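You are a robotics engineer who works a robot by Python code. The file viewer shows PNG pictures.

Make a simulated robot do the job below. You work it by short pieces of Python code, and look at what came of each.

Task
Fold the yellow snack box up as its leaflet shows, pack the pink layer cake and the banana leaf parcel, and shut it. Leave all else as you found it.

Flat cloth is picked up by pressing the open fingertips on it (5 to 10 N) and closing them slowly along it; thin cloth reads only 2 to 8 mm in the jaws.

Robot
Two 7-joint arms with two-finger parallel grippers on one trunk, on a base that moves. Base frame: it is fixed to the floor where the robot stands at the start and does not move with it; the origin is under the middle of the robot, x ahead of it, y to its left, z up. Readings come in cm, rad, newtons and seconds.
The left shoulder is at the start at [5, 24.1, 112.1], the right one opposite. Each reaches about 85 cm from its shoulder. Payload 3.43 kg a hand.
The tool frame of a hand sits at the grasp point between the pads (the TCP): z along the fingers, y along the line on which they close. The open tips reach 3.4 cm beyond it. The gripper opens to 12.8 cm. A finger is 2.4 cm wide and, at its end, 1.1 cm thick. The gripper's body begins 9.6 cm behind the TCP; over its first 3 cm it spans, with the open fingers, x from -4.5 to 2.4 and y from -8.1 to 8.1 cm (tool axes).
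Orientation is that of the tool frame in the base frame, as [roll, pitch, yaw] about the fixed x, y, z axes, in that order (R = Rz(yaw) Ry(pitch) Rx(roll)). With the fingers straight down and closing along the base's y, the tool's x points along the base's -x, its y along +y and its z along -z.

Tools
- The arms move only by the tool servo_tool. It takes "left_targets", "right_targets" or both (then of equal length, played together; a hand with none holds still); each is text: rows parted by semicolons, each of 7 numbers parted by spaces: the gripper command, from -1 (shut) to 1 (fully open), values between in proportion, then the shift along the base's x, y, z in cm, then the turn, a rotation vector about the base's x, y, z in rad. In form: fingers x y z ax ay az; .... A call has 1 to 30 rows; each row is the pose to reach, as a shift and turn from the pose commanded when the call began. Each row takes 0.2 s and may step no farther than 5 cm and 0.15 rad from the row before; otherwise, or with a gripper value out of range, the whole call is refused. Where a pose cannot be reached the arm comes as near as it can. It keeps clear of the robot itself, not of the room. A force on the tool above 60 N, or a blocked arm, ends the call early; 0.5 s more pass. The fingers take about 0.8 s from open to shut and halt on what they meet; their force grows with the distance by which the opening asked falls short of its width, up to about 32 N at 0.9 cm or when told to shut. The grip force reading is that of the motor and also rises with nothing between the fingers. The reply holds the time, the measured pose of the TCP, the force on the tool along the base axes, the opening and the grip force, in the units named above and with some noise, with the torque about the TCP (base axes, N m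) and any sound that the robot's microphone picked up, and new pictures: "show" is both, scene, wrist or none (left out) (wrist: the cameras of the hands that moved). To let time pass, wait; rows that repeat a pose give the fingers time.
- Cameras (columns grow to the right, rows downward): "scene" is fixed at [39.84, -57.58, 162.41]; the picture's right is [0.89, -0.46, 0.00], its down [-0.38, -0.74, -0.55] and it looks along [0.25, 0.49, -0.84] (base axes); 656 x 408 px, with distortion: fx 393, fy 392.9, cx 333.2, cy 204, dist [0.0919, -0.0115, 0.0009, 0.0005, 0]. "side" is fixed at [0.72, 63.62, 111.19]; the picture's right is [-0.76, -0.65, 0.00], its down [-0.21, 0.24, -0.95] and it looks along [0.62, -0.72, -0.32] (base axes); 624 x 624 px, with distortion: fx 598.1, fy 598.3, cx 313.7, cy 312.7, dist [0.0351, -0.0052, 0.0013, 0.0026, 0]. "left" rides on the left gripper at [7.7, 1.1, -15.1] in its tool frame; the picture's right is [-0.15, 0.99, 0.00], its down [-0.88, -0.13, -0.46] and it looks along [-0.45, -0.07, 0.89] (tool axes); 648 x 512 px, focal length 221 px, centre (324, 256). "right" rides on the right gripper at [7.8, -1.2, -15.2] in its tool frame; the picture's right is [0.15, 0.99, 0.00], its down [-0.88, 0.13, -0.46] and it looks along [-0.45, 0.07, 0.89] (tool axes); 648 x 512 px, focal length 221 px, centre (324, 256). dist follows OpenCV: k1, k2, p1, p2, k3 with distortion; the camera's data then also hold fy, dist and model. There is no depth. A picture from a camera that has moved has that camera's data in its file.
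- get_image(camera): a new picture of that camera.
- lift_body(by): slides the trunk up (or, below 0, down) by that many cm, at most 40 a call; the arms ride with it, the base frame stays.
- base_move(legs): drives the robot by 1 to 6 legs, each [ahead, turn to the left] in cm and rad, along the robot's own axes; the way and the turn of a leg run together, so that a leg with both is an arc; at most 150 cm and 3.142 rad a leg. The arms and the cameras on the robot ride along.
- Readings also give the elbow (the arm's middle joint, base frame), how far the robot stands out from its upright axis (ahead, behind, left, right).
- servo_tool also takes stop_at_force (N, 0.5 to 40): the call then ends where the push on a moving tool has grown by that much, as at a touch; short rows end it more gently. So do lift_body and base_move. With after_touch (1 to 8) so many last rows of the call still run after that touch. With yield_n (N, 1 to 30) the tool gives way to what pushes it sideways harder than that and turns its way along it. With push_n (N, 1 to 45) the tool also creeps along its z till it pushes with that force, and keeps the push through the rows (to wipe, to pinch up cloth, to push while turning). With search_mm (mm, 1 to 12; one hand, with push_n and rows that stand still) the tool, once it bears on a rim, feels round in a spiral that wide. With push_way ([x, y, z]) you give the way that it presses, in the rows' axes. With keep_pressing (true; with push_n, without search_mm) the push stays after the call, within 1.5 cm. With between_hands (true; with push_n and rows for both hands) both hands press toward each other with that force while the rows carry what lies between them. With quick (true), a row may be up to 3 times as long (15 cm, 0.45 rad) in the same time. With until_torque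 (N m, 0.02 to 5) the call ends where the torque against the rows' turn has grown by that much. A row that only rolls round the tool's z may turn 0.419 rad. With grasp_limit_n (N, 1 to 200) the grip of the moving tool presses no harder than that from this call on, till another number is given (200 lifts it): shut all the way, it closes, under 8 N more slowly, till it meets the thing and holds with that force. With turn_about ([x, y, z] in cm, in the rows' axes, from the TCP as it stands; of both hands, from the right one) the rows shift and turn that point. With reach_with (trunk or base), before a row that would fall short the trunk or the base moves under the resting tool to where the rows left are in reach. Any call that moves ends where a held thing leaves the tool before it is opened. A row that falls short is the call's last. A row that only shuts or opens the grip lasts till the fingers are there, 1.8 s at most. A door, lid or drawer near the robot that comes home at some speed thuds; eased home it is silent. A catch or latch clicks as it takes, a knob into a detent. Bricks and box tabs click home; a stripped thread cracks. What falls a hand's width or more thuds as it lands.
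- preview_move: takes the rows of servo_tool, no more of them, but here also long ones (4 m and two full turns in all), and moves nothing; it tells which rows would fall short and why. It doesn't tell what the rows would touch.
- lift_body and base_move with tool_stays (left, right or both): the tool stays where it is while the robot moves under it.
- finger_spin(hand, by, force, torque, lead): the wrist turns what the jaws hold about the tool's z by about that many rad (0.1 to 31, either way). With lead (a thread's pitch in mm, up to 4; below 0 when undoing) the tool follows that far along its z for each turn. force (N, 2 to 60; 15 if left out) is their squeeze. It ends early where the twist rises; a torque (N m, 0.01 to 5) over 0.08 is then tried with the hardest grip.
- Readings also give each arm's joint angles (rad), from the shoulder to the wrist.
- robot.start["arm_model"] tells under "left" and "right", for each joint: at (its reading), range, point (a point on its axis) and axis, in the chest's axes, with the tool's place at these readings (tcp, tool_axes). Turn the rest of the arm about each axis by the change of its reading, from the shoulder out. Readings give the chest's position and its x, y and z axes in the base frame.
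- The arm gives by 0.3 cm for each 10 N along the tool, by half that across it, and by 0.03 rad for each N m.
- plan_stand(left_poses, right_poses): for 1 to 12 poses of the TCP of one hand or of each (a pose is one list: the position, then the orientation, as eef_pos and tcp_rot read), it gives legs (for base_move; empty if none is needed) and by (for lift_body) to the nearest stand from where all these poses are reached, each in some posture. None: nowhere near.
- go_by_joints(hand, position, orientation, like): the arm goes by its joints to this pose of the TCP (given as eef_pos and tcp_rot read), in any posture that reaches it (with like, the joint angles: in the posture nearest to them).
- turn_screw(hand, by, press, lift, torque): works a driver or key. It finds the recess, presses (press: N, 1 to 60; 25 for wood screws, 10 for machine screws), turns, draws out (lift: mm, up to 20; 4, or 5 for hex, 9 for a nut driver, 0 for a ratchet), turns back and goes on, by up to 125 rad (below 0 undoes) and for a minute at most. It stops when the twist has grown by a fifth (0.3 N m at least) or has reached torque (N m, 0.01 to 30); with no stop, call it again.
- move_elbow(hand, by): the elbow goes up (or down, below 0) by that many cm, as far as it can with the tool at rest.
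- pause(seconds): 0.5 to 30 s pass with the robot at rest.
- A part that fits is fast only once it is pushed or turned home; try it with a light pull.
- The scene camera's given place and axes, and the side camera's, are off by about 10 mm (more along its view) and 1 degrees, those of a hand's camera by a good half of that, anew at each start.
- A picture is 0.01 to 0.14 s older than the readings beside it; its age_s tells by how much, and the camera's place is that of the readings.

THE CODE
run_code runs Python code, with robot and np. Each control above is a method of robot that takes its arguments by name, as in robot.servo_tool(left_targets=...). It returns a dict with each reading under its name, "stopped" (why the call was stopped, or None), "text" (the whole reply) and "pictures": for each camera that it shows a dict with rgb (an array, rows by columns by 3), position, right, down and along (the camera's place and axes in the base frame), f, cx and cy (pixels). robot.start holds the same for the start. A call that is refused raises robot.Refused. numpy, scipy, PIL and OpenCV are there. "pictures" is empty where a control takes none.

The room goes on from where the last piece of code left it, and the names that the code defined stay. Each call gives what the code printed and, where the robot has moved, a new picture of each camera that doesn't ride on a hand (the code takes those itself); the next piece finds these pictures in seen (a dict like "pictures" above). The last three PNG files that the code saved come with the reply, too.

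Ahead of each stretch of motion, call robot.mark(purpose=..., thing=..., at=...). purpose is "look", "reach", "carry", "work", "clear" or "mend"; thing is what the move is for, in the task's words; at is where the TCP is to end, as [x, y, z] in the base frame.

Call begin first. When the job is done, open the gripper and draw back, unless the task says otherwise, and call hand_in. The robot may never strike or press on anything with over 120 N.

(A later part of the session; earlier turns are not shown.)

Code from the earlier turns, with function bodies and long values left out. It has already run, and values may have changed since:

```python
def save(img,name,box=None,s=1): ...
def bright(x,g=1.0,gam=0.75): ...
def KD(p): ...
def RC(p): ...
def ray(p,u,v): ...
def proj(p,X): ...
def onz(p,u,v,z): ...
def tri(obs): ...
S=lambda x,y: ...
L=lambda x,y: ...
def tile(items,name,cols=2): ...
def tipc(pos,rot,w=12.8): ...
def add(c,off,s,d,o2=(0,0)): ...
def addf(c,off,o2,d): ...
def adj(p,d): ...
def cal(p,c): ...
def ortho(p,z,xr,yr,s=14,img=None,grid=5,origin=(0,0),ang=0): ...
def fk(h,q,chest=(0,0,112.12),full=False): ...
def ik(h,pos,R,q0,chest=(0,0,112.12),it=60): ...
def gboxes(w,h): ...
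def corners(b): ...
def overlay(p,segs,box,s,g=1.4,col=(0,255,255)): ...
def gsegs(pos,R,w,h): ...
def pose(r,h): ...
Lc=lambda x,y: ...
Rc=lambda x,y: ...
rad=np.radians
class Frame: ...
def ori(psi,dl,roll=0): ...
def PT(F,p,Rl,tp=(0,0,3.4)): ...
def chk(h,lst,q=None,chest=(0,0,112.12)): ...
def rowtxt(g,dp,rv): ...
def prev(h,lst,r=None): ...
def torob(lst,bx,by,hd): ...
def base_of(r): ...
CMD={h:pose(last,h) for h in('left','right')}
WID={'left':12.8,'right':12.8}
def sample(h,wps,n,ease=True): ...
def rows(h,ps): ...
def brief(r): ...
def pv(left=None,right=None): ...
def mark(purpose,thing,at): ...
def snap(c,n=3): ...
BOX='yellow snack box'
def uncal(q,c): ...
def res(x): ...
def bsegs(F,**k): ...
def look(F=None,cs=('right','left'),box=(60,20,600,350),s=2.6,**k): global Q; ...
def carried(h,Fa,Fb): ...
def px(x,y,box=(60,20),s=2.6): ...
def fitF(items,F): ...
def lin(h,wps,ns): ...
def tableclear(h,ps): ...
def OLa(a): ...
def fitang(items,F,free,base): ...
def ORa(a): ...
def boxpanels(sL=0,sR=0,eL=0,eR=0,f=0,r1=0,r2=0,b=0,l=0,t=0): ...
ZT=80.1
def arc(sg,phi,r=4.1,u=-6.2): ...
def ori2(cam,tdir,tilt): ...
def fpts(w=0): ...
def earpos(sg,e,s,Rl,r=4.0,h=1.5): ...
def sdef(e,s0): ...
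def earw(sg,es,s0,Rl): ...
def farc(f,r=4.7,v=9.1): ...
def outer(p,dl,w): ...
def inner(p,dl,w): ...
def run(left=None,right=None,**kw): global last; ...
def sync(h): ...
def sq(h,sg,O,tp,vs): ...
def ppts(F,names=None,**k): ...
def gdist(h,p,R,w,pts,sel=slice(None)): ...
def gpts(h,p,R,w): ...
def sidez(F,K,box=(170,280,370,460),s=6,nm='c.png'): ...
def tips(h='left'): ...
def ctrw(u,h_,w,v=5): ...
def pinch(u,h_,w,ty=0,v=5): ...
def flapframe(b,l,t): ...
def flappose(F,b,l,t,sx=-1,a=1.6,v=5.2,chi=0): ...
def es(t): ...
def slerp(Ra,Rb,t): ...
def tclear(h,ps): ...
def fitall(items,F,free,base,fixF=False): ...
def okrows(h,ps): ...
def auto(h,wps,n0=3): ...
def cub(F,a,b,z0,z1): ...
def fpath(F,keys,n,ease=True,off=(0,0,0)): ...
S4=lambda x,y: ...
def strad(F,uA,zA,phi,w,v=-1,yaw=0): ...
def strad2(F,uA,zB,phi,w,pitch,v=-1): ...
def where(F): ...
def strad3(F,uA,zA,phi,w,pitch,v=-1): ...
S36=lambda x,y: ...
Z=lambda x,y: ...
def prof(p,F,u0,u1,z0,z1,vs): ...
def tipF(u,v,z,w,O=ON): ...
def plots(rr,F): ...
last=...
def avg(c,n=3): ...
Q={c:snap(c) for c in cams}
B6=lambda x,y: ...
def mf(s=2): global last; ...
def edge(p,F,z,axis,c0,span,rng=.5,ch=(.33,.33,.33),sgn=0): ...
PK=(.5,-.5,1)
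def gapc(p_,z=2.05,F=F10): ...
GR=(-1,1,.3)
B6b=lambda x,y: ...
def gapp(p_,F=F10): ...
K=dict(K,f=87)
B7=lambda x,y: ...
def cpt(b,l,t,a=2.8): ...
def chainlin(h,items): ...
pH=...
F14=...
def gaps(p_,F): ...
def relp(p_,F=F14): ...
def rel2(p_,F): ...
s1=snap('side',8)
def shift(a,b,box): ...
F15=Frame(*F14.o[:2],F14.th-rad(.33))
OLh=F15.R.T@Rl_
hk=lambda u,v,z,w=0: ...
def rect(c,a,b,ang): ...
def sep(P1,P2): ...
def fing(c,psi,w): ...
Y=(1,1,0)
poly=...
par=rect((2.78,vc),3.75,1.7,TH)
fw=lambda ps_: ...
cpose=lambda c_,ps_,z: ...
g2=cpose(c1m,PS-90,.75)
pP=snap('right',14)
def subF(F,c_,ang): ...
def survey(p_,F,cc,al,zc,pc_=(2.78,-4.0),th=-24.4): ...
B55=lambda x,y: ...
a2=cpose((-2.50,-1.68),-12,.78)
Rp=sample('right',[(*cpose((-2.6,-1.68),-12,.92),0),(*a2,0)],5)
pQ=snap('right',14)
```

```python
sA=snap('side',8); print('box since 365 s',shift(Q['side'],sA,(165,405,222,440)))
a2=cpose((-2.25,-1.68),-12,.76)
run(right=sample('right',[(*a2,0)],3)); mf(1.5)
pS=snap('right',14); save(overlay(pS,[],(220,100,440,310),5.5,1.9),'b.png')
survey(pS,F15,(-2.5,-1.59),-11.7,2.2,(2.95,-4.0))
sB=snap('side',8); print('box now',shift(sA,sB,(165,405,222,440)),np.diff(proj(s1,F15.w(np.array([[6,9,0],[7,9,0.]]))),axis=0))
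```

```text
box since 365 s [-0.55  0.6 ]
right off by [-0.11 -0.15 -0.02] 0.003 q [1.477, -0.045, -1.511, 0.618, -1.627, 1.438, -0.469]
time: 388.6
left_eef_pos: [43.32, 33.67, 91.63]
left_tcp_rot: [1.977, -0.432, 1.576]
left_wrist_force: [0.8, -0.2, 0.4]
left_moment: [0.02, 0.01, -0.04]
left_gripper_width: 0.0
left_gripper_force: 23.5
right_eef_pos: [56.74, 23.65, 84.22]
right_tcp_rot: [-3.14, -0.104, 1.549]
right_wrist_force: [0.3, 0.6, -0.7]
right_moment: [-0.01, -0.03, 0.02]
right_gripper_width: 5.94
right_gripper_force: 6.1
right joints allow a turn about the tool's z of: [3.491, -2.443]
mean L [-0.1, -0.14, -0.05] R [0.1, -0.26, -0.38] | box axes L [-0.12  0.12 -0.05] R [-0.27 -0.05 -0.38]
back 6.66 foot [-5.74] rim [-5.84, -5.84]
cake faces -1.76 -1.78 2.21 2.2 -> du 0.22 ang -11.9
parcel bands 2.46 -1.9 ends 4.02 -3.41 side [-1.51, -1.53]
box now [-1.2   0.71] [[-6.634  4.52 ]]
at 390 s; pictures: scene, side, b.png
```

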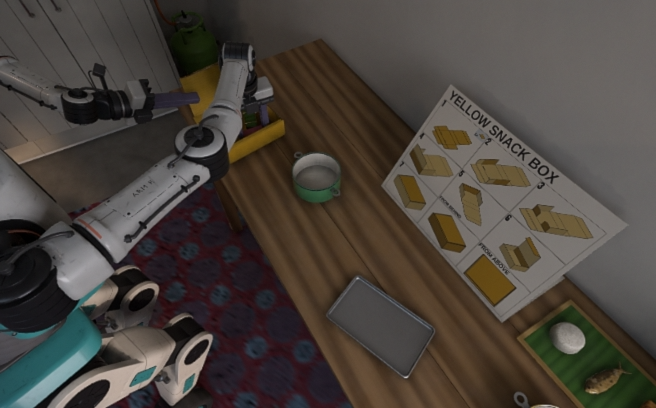

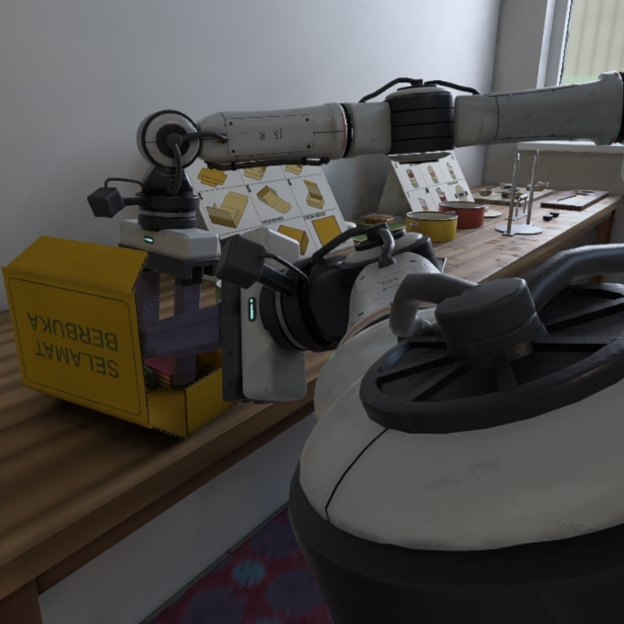

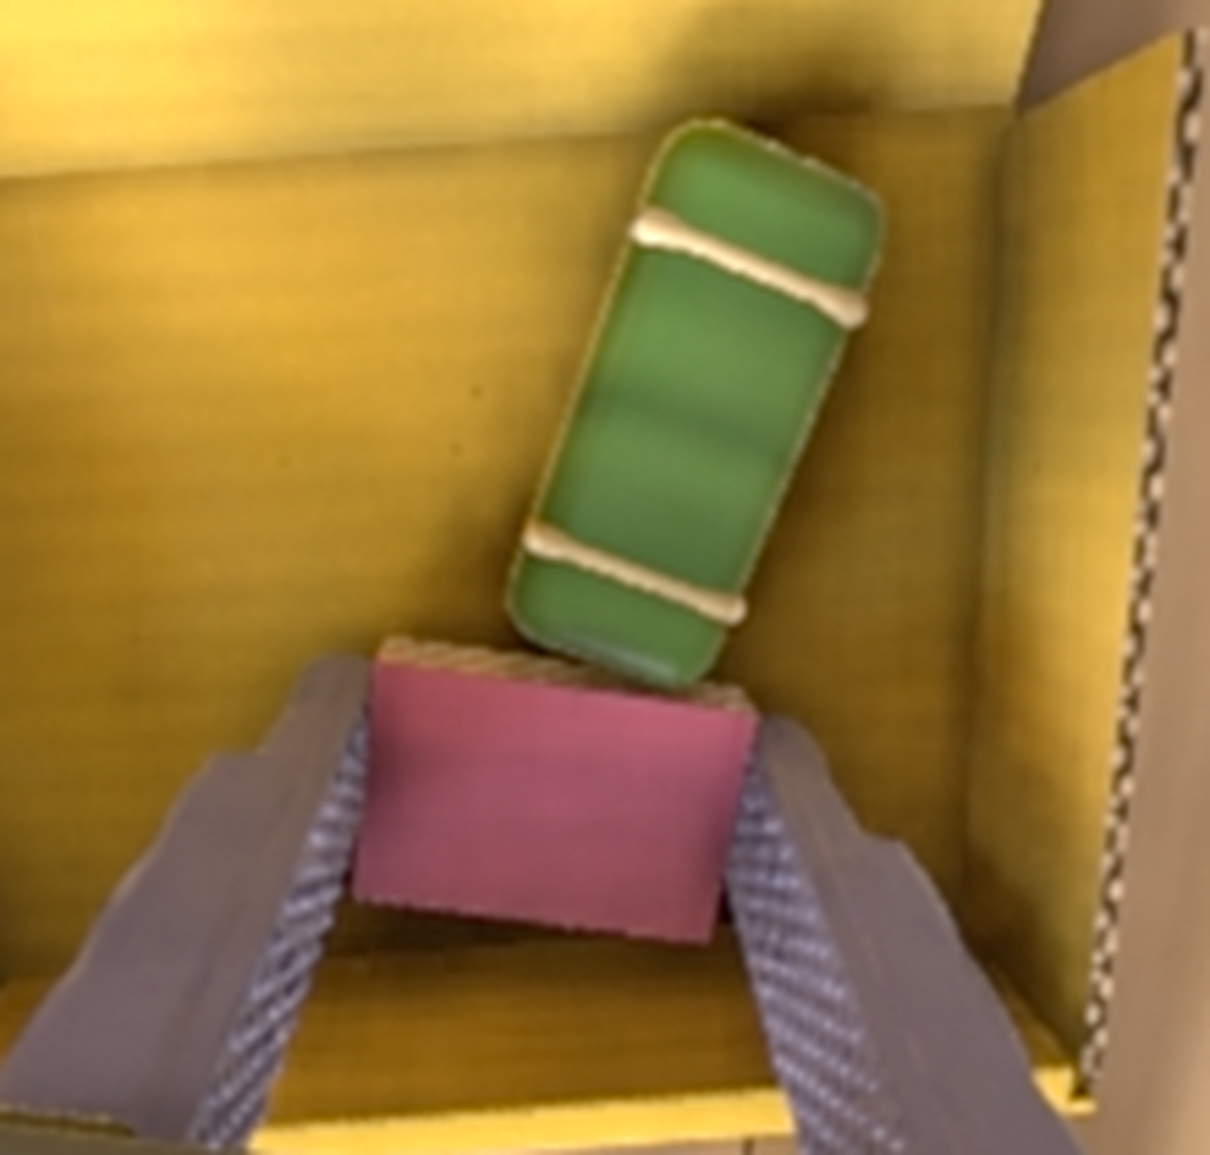

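```python
F16=Frame(*F15.w([.42,0,0])[:2],F15.th+rad(.2))
survey(pS,F16,(-2.7,-1.45),-12,2.14,(2.88,-3.95))
for xy in[(374,660),(757,714),(708,943),(353,899)]: print(F16.l(onz(pS,*B55(*xy),ZT+2.14)).round(2))
for xy in[(388,637),(742,690)]: print('bottom',F16.l(onz(pS,*B55(*xy),ZT+.14)).round(2))
for xy in[(330,968),(540,946)]: print('foot',F16.l(onz(pS,*B55(*xy),ZT+.125)).round(2))
print(F16.l(pS['position']))
save(overlay(pS,[],(300,200,370,240),18,2.2),'a.png'); save(overlay(pS,[],(270,250,370,315),13,3.2),'b.png')
```

```text
back 6.95 foot [-5.97] rim [-6.17, -6.13]
cake faces -1.99 -2.0 2.0 1.99 -> du -0.0 ang -12.2
parcel bands 2.15 -2.21 ends 3.75 -3.7 side [-1.72, -1.73]
[-0.15  0.93  2.14]
[-1.41 -4.88  2.14]
[-5.28 -4.02  2.14]
[-4.04  1.76  2.14]
bottom [-0.18  0.96  0.14]
bottom [-1.51 -4.95  0.14]
foot [-6.21  2.76  0.12]
foot [-6.06 -1.15  0.12]
[ 3.5   -1.851 20.496]
at 390 s; pictures: a.png, b.png
```

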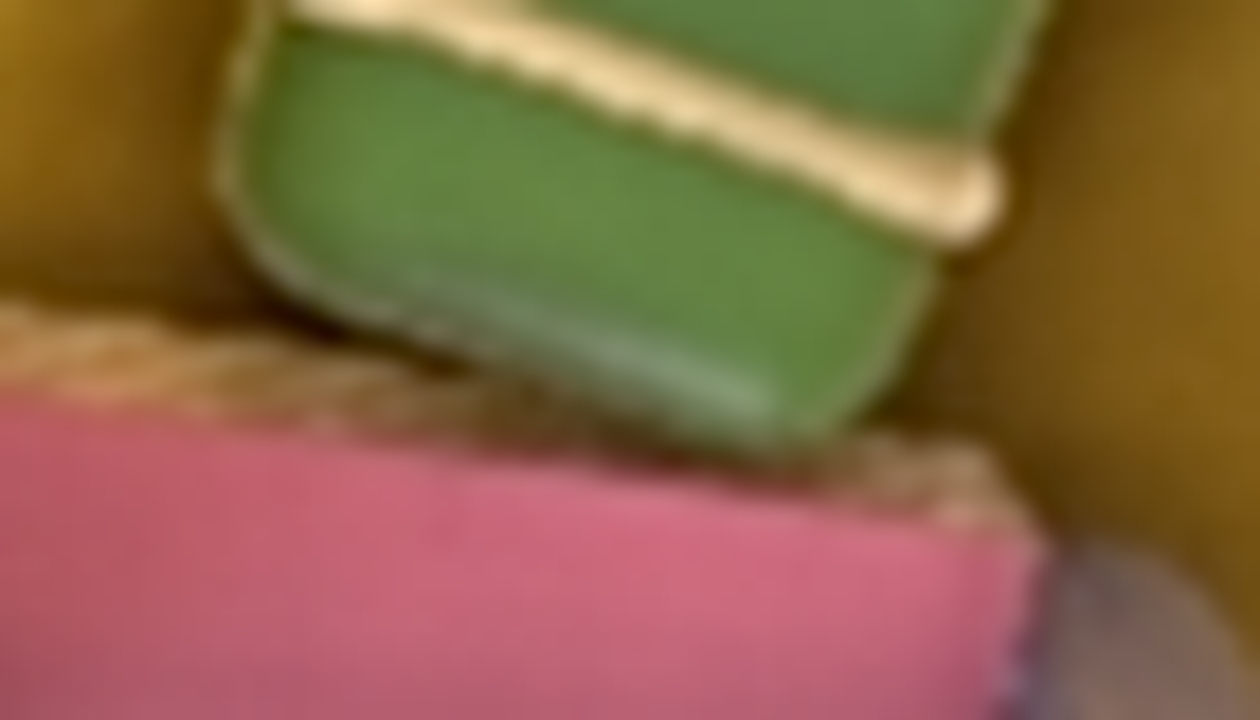

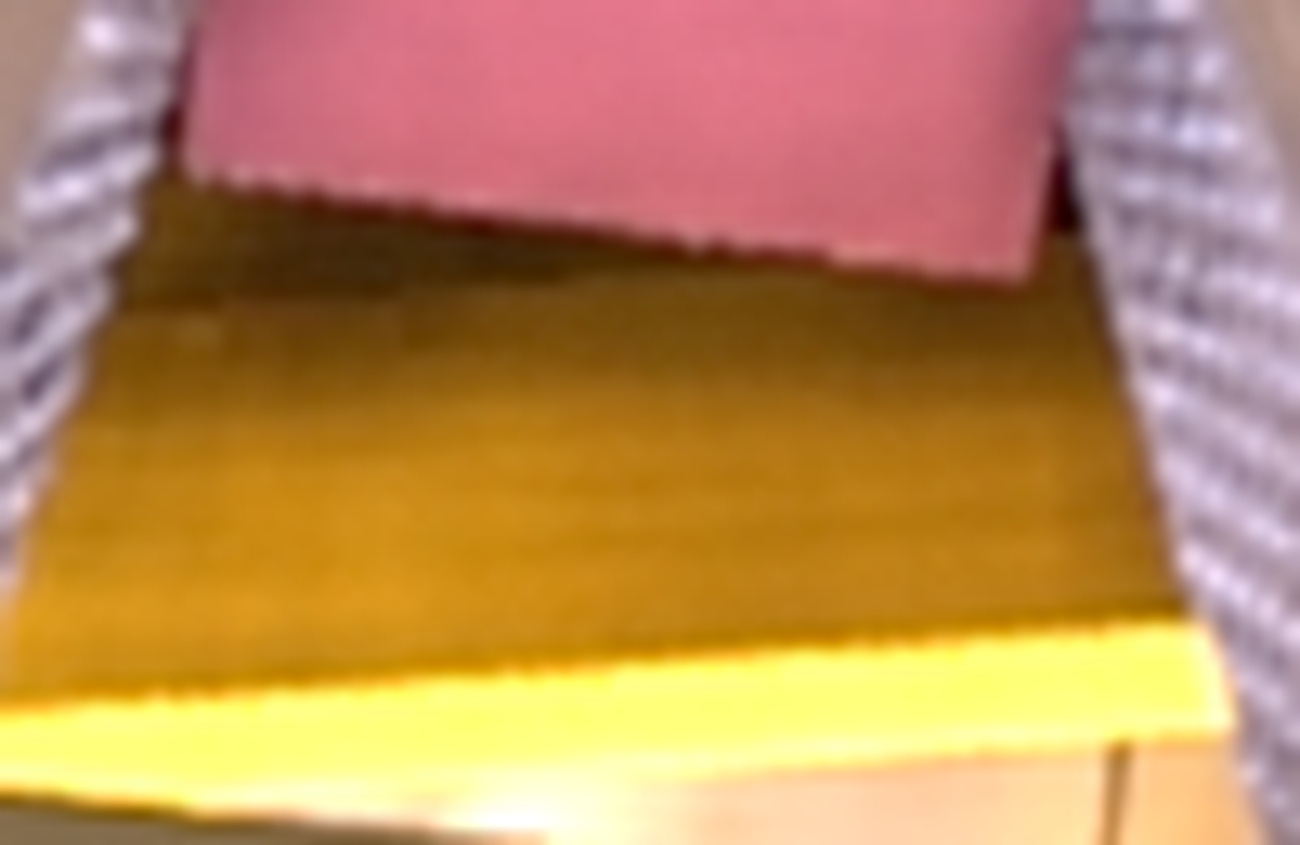

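```python
cc0=np.array([-2.25,-1.68])
a3=cpose(cc0+[.35,-.43],-24.2,.76)
Rp=sample('right',[(*cpose(cc0+[-.08,-.1],-16,.85),0),(*cpose(cc0+[.08,-.33],-23.5,.85),0),(*a3,0)],7)
if pv(right=Rp):
    mark('carry','pink layer cake',a3[0]); run(right=Rp); mf(1.5)
pT=snap('right',14); save(overlay(pT,[],(220,100,440,310),5.5,1.9),'b.png')
sC=snap('side',8); print('box now',shift(sB,sC,(165,405,222,440)))
survey(pT,F16,(-2.4,-1.95),-24.4,2.14,(2.88,-3.95))
save(overlay(pT,[],(280,195,370,245),14,2.2),'a.png')
```

```text
preview: every row is in reach
right off by [-0.11 -0.16  0.07] 0.005 q [1.48, -0.066, -1.522, 0.597, -1.644, 1.428, -0.257]
time: 391.9
left_eef_pos: [43.32, 33.66, 91.63]
left_tcp_rot: [1.977, -0.432, 1.576]
left_wrist_force: [0.8, 0.2, 0.4]
left_moment: [-0.03, -0.01, 0.01]
left_gripper_width: 0.0
left_gripper_force: 23.4
right_eef_pos: [57.14, 24.06, 84.31]
right_tcp_rot: [3.139, -0.1, 1.34]
right_wrist_force: [-0.6, -0.5, -0.6]
right_moment: [-0.01, 0.02, 0.02]
right_gripper_width: 5.94
right_gripper_force: 6.7
right joints allow a turn about the tool's z of: [3.142, -2.618]
mean L [-0.19, -0.1, -0.18] R [0.2, -0.04, -0.56] | box axes L [-0.06  0.21 -0.18] R [-0.08 -0.19 -0.56]
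box now [-0.57  0.3 ]
back 6.95 foot [-6.25] rim [-6.18, -6.17]
cake faces -2.06 -2.07 1.94 1.92 -> du -0.07 ang -24.6
parcel bands 2.14 -2.24 ends 3.73 -3.73 side [-1.72, -1.73]
at 393 s; pictures: scene, side, b.png, a.png
```

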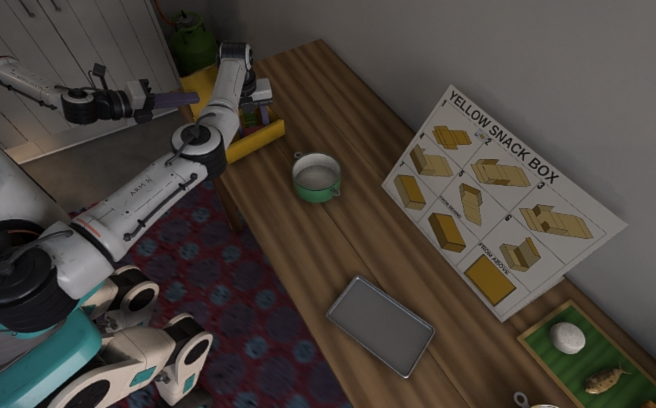

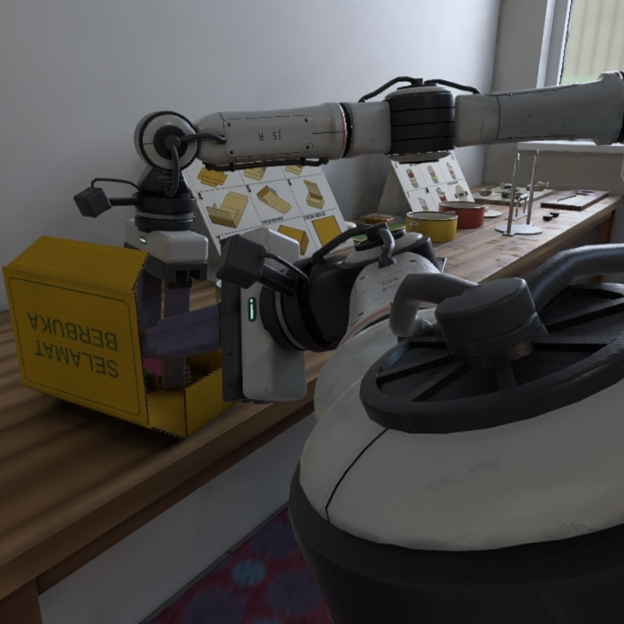

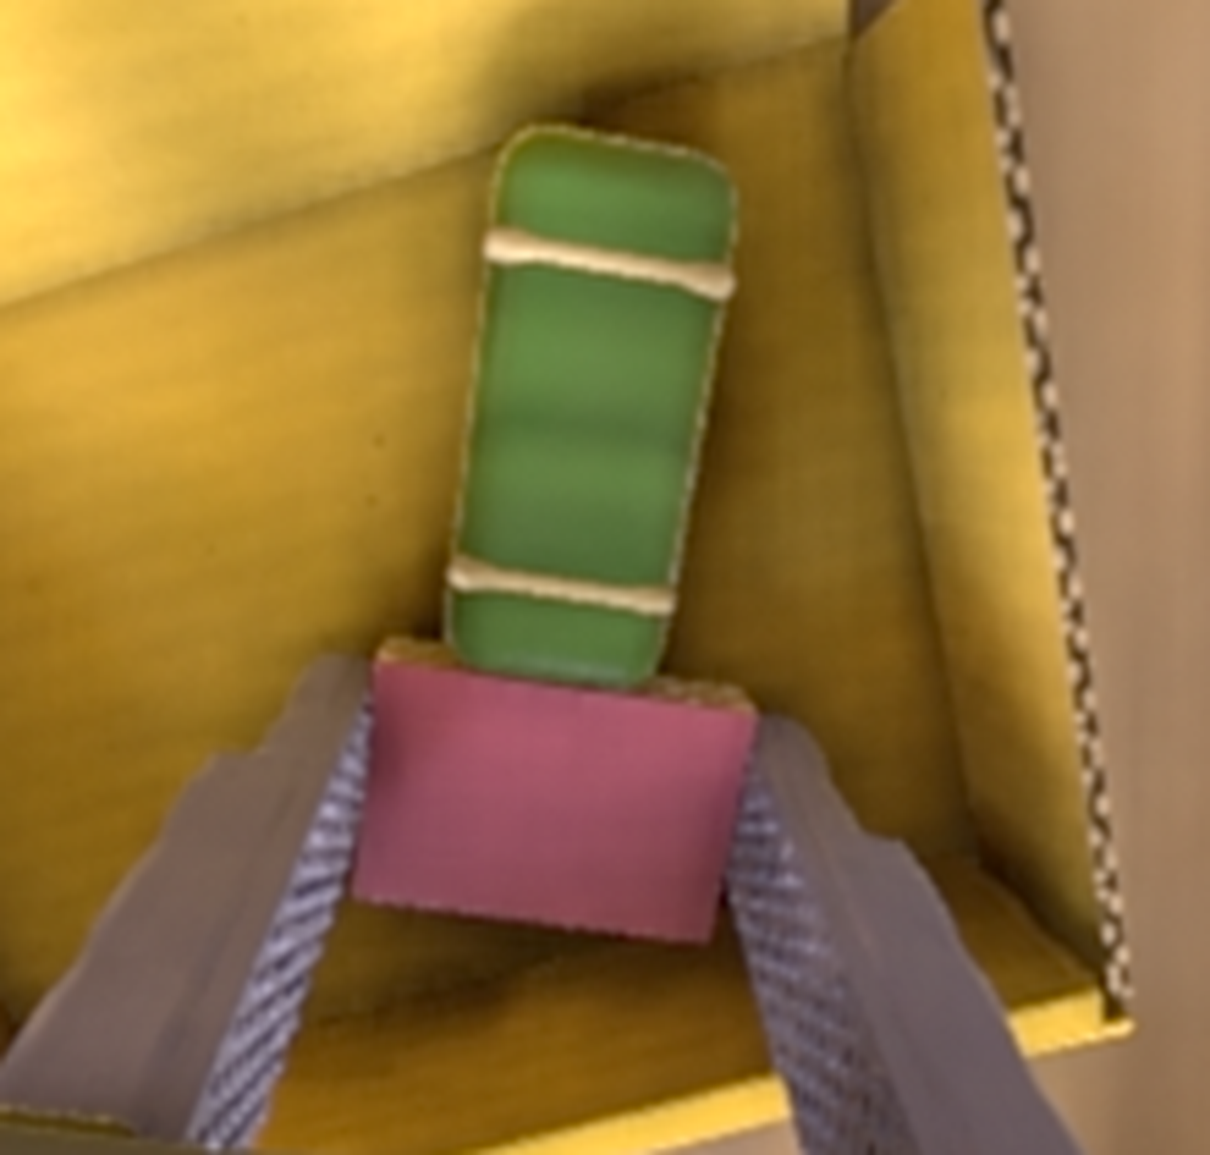

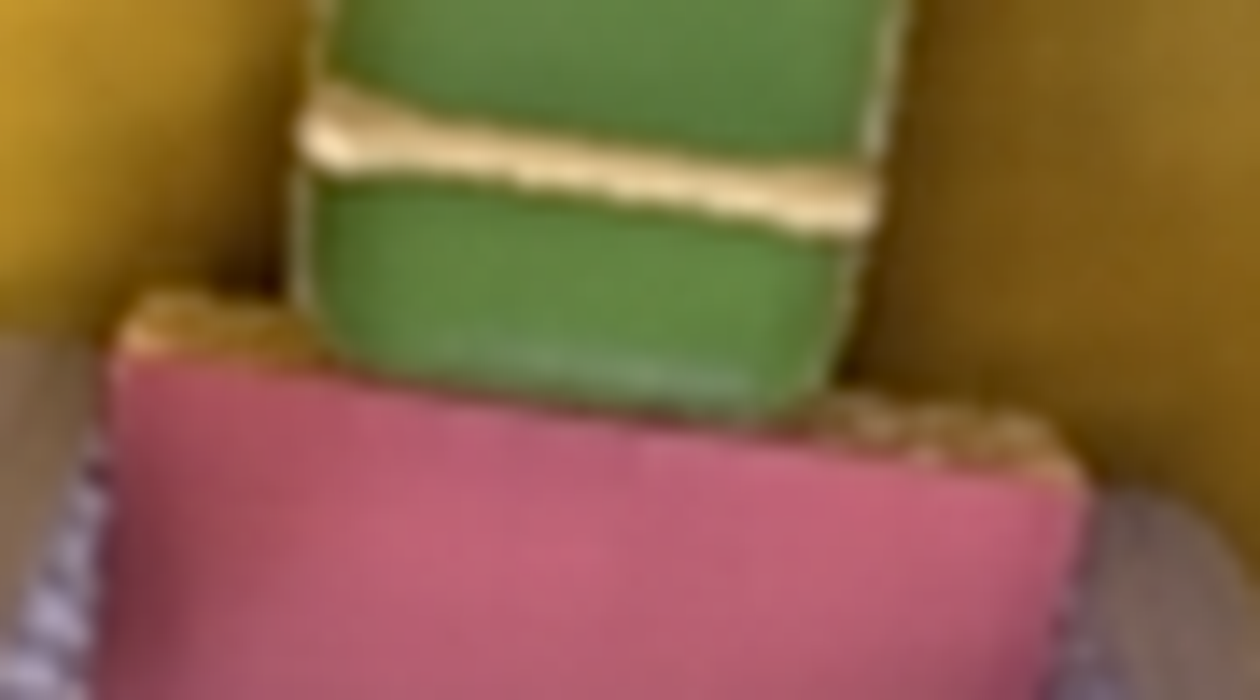

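```python
a3=cpose(cc0+[.37,-.44],-24.2,.52)
run(right=sample('right',[(*a3,0)],3,ease=False)); mf(1)
pU=snap('right',14); save(overlay(pU,[],(260,235,440,315),7.5,2.6),'b.png')
def slot(p_,F):
    c_=F.l(onz(p_,*B55(708,942),ZT+2.12)); ri=edge(p_,F,5.42,0,-6.2,(-4.8,-3),sgn=-1)
    ft=[edge(p_,F,.125,0,-6.0,s_,.3,ch=(1,0,0),sgn=-1) for s_ in[(-.5,2.5),(-8.4,-7.8)]]
    print('corner',c_.round(2),'rim',ri,'foot',ft,'back',edge(p_,F,.125,0,6.9,(-2,3),.4,ch=Y,sgn=1),'gap',round(c_[0]-(.623*np.mean(ft)+.377*ri),2))
slot(pT,F16); slot(pU,F16); survey(pU,F16,(-2.4,-1.95),-24.4,2.12,(2.88,-3.95))
print('ref pH rim',edge(pH,F14,5.42,0,-6.2,(2,5),sgn=-1))
```

```text
right off by [-0.1  -0.17  0.28] 0.006 q [1.478, -0.068, -1.522, 0.595, -1.644, 1.426, -0.258]
time: 394.2
left_eef_pos: [43.31, 33.66, 91.65]
left_tcp_rot: [1.977, -0.432, 1.576]
left_wrist_force: [-0.1, 0.0, -0.4]
left_moment: [0.0, -0.02, -0.01]
left_gripper_width: 0.0
left_gripper_force: 23.6
right_eef_pos: [57.15, 24.07, 84.28]
right_tcp_rot: [3.136, -0.102, 1.34]
right_wrist_force: [-0.5, -0.1, 1.5]
right_moment: [0.03, 0.09, -0.02]
right_gripper_width: 5.94
right_gripper_force: 6.5
right joints allow a turn about the tool's z of: [3.142, -2.618]
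mean L [0.08, 0.11, -0.14] R [0.55, 0.37, 2.5] | box axes L [ 0.09 -0.1  -0.14] R [ 0.26 -0.61  2.5 ]
corner [-5.47 -3.79  2.12] rim -6.18 foot [-6.19, -6.14] back 6.93 gap 0.7
corner [-5.45 -3.78  2.12] rim -6.16 foot [-6.19, -6.13] back 6.93 gap 0.71
back 6.94 foot [-6.25] rim [-6.17, -6.16]
cake faces -2.06 -2.07 1.93 1.92 -> du -0.07 ang -24.6
parcel bands 2.13 -2.24 ends 3.71 -3.73 side [-1.72, -1.73]
ref pH rim -6.19
at 395 s; pictures: scene, side, b.png
```

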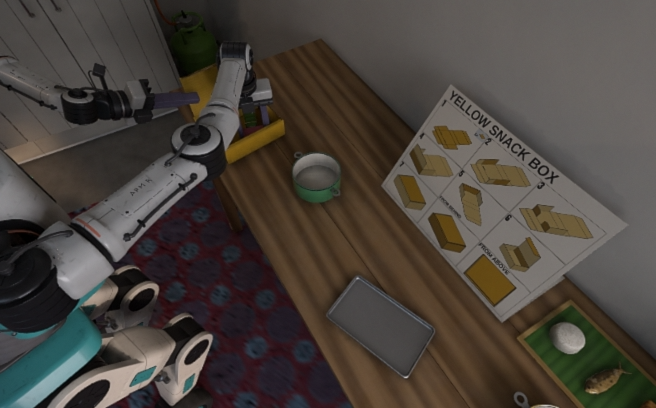

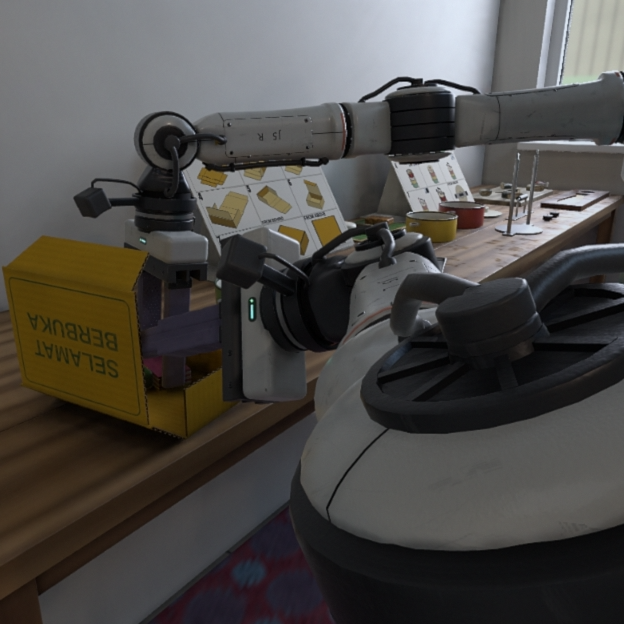

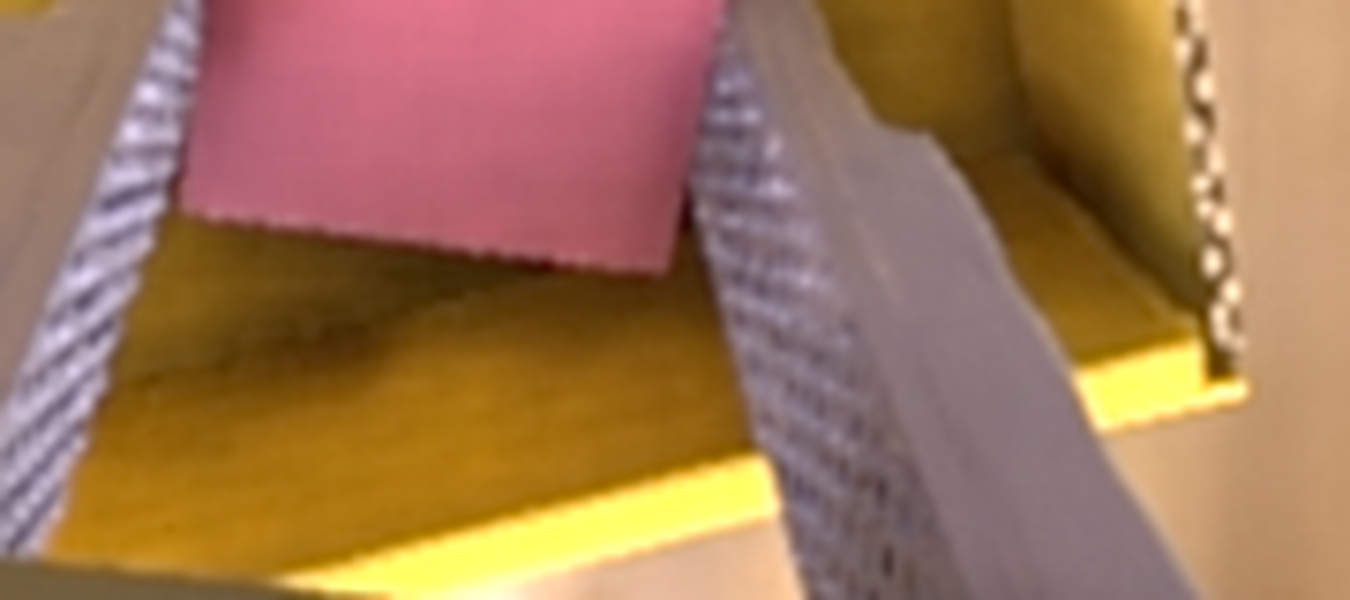

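```python
a3=cpose(cc0+[.52,-.2],-24.2,.72)
run(right=[(*cpose(cc0+[.37,-.40],-24.2,.76),0),(*cpose(cc0+[.44,-.28],-24.2,.76),0),(*a3,0)]); mf(1)
pV=snap('right',14); save(overlay(pV,[],(220,100,440,310),5.5,1.9),'b.png')
slot(pV,F16); survey(pV,F16,(-2.28,-1.7),-24.4,2.12,(2.88,-3.95))
sD=snap('side',8); print('box now',shift(sC,sD,(165,405,222,440)))
```

```text
right off by [ 0.01  0.03 -0.11] 0.006 q [1.48, -0.07, -1.524, 0.599, -1.646, 1.426, -0.251]
time: 396.1
left_eef_pos: [43.32, 33.67, 91.64]
left_tcp_rot: [1.977, -0.432, 1.576]
left_wrist_force: [0.4, -0.8, -0.4]
left_moment: [0.01, -0.01, -0.01]
left_gripper_width: 0.0
left_gripper_force: 23.5
right_eef_pos: [57.0, 24.38, 84.09]
right_tcp_rot: [3.136, -0.102, 1.34]
right_wrist_force: [0.1, -0.5, 0.2]
right_moment: [0.0, -0.01, -0.01]
right_gripper_width: 5.94
right_gripper_force: 6.2
right joints allow a turn about the tool's z of: [3.142, -2.618]
mean L [0.13, -0.24, 0.23] R [-0.06, -0.27, -0.29] | box axes L [-0.26 -0.08  0.23] R [-0.25  0.11 -0.29]
corner [-5.31 -3.74  2.12] rim -6.1 foot [-6.14, -6.0] back 7.07 gap 0.77
back 7.08 foot [-6.25] rim [-6.13, -6.1]
cake faces -1.95 -1.96 2.07 2.06 -> du 0.05 ang -24.6
parcel bands 2.31 -2.09 ends 3.91 -3.58 side [-1.79, -1.8]
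box now [-0.77  0.34]
at 397 s; pictures: scene, side, b.png
```

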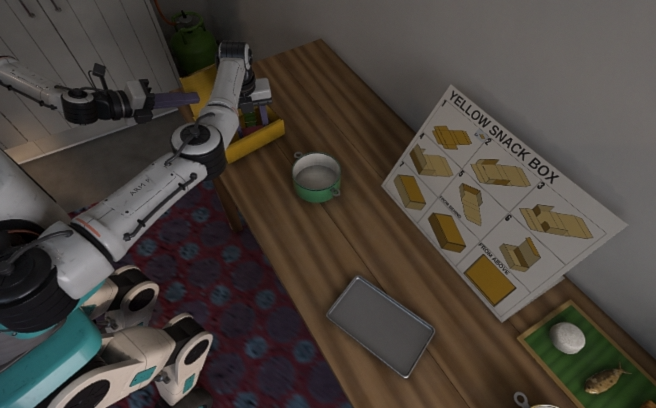

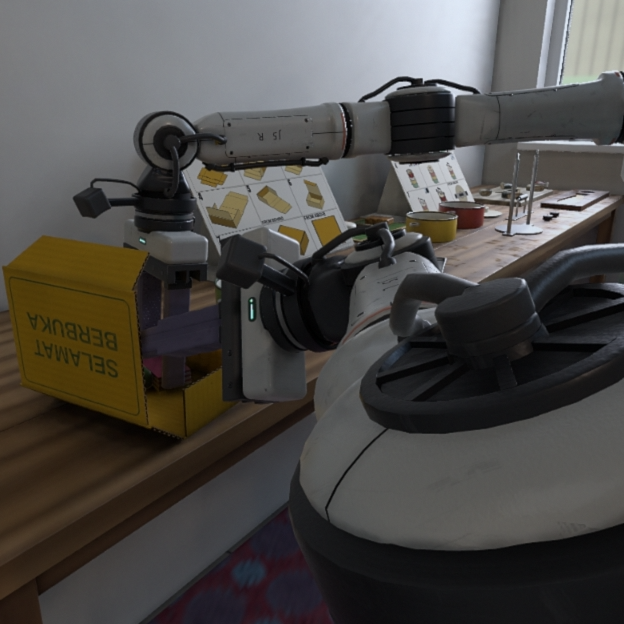

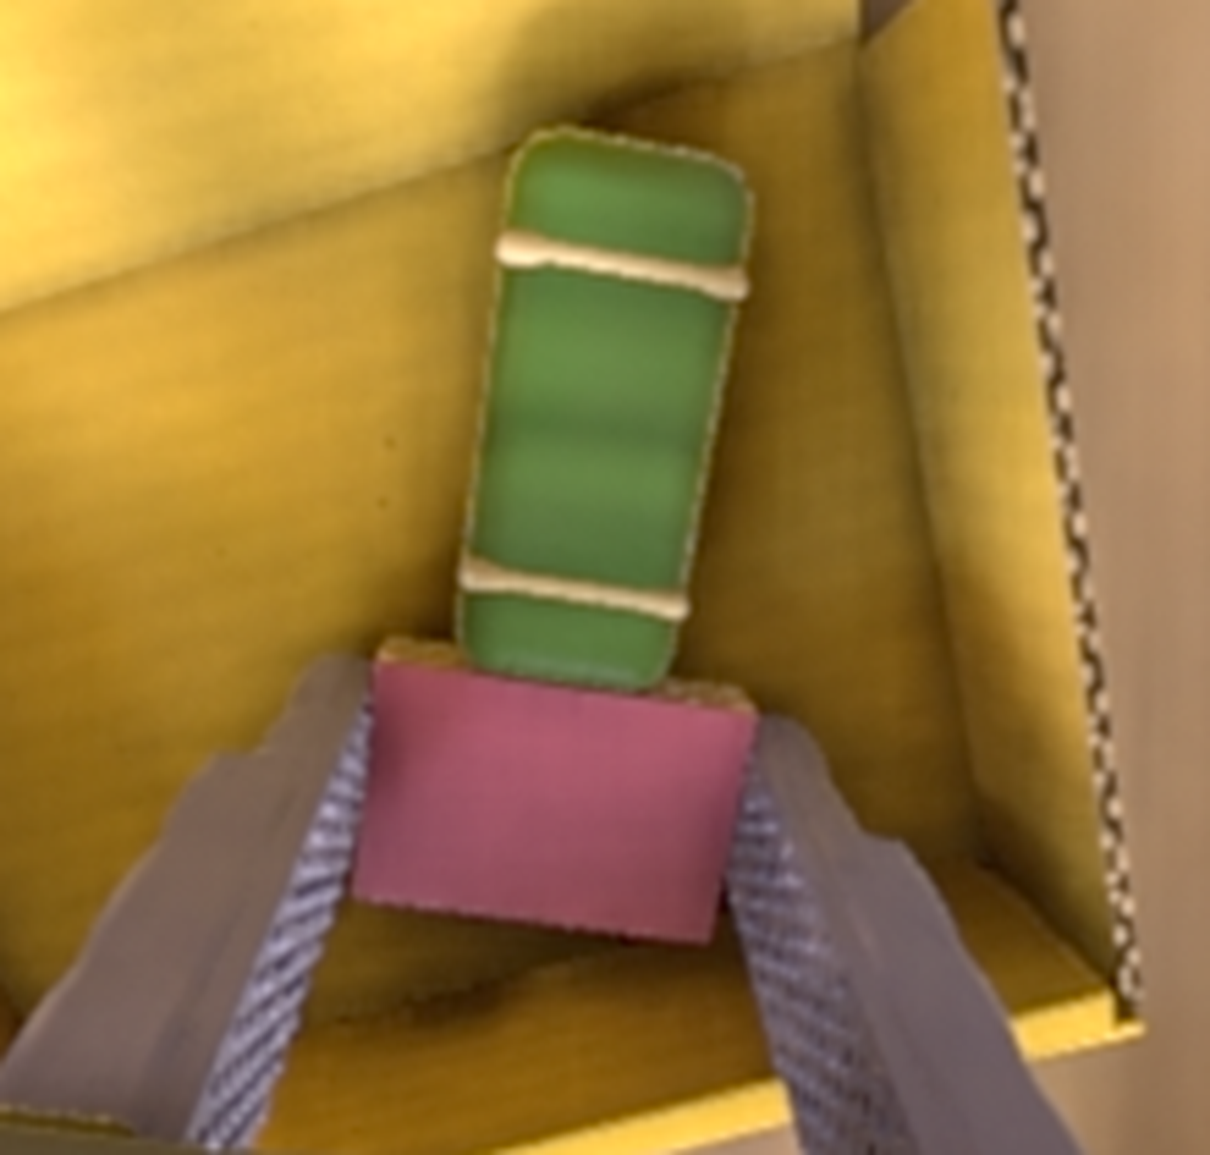

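```python
F17=Frame(*F16.w([.17,0,0])[:2],F16.th)
tp0=F17.l(a3[0]+3.4*a3[1][:,2])
Rp=[(*a3,6.9)]*3
keep=WID['right']; WID['right']=6.9
Rp+=sample('right',[(a3[0]+[0,0,2.5],a3[1],6.9),(*PT(F17,tp0+[-.5,.3,5.6],ori(-15,80)),6),(*PT(F17,(-5,-1.2,9.5),ori(0,73)),5)],10); WID['right']=keep
hk7=lambda u,v,z,w=0:(*PT(F17,(u,v,z),OLh),w)
Lp=[(*CMD['left'],0)]*6+sample('left',[hk7(7.3,6.4,10.3),hk7(6.6,8.5,10.3),hk7(7.2,10.4,10.2),hk7(11.5,10.5,9.8),hk7(12.8,6,8.8,2),strad3(F17,12.9,3.9,66,6,21)],16)
Rp+=[Rp[-1]]*(len(Lp)-len(Rp))
Km=dict(K,b=45,l=55,t=53.6); bm=ppts(F17,**Km)
print([float(gdist('left',*a,bm).min()) for a in Lp[6:]],[float(gdist('right',*a,bm).min()) for a in Rp[:13]],okrows('left',Lp),okrows('right',Rp))
if pv(Lp,Rp):
    mark('reach',BOX,Lp[-1][0]); run(Lp,Rp)
    look(F17,cs=('right',),**Km); sidez(F17,Km,(0,180,330,480),3.6)
    pW=snap('right',12); save(overlay(pW,[],(240,150,440,280),7,1.9),'b.png')
```

```text
[-0.3, 0.5, 1.2, 1.4, 1.9, 1.5, 1.8, 1.5, 1.3, 1.3, 1.3, 1.2, 1.1, 1.0, 0.4, -0.5] [0.4, 0.4, 0.4, 1.3, 1.5, 1.7, 1.9, 2.1, 2.5, 2.9, 3.3, 3.6, 3.9] True True
preview: every row is in reach
left off by [ 0.1   0.02 -0.16] 0.005 q [1.178, 0.785, -1.583, 1.869, -0.035, -0.873, -0.48]
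right off by [-0.05 -0.03  0.1 ] 0.005 q [1.548, 0.255, -1.386, 1.007, -1.524, 1.466, -0.595]
time: 402.5
left_eef_pos: [51.3, 38.44, 88.07]
left_tcp_rot: [1.968, -0.394, 1.606]
left_wrist_force: [-0.1, 0.0, 1.4]
left_moment: [0.0, -0.01, -0.01]
left_gripper_width: 5.98
left_gripper_force: 0.1
right_eef_pos: [56.94, 20.4, 92.95]
right_tcp_rot: [3.14, -0.293, 1.763]
right_wrist_force: [-0.5, -0.5, 0.3]
right_moment: [0.02, 0.01, -0.04]
right_gripper_width: 5.09
right_gripper_force: 0.0
left joints allow a turn about the tool's z of: [3.316, -4.189]
right joints allow a turn about the tool's z of: [3.491, -2.269]
at 403 s; pictures: scene, side, a.png, c.png, b.png
```

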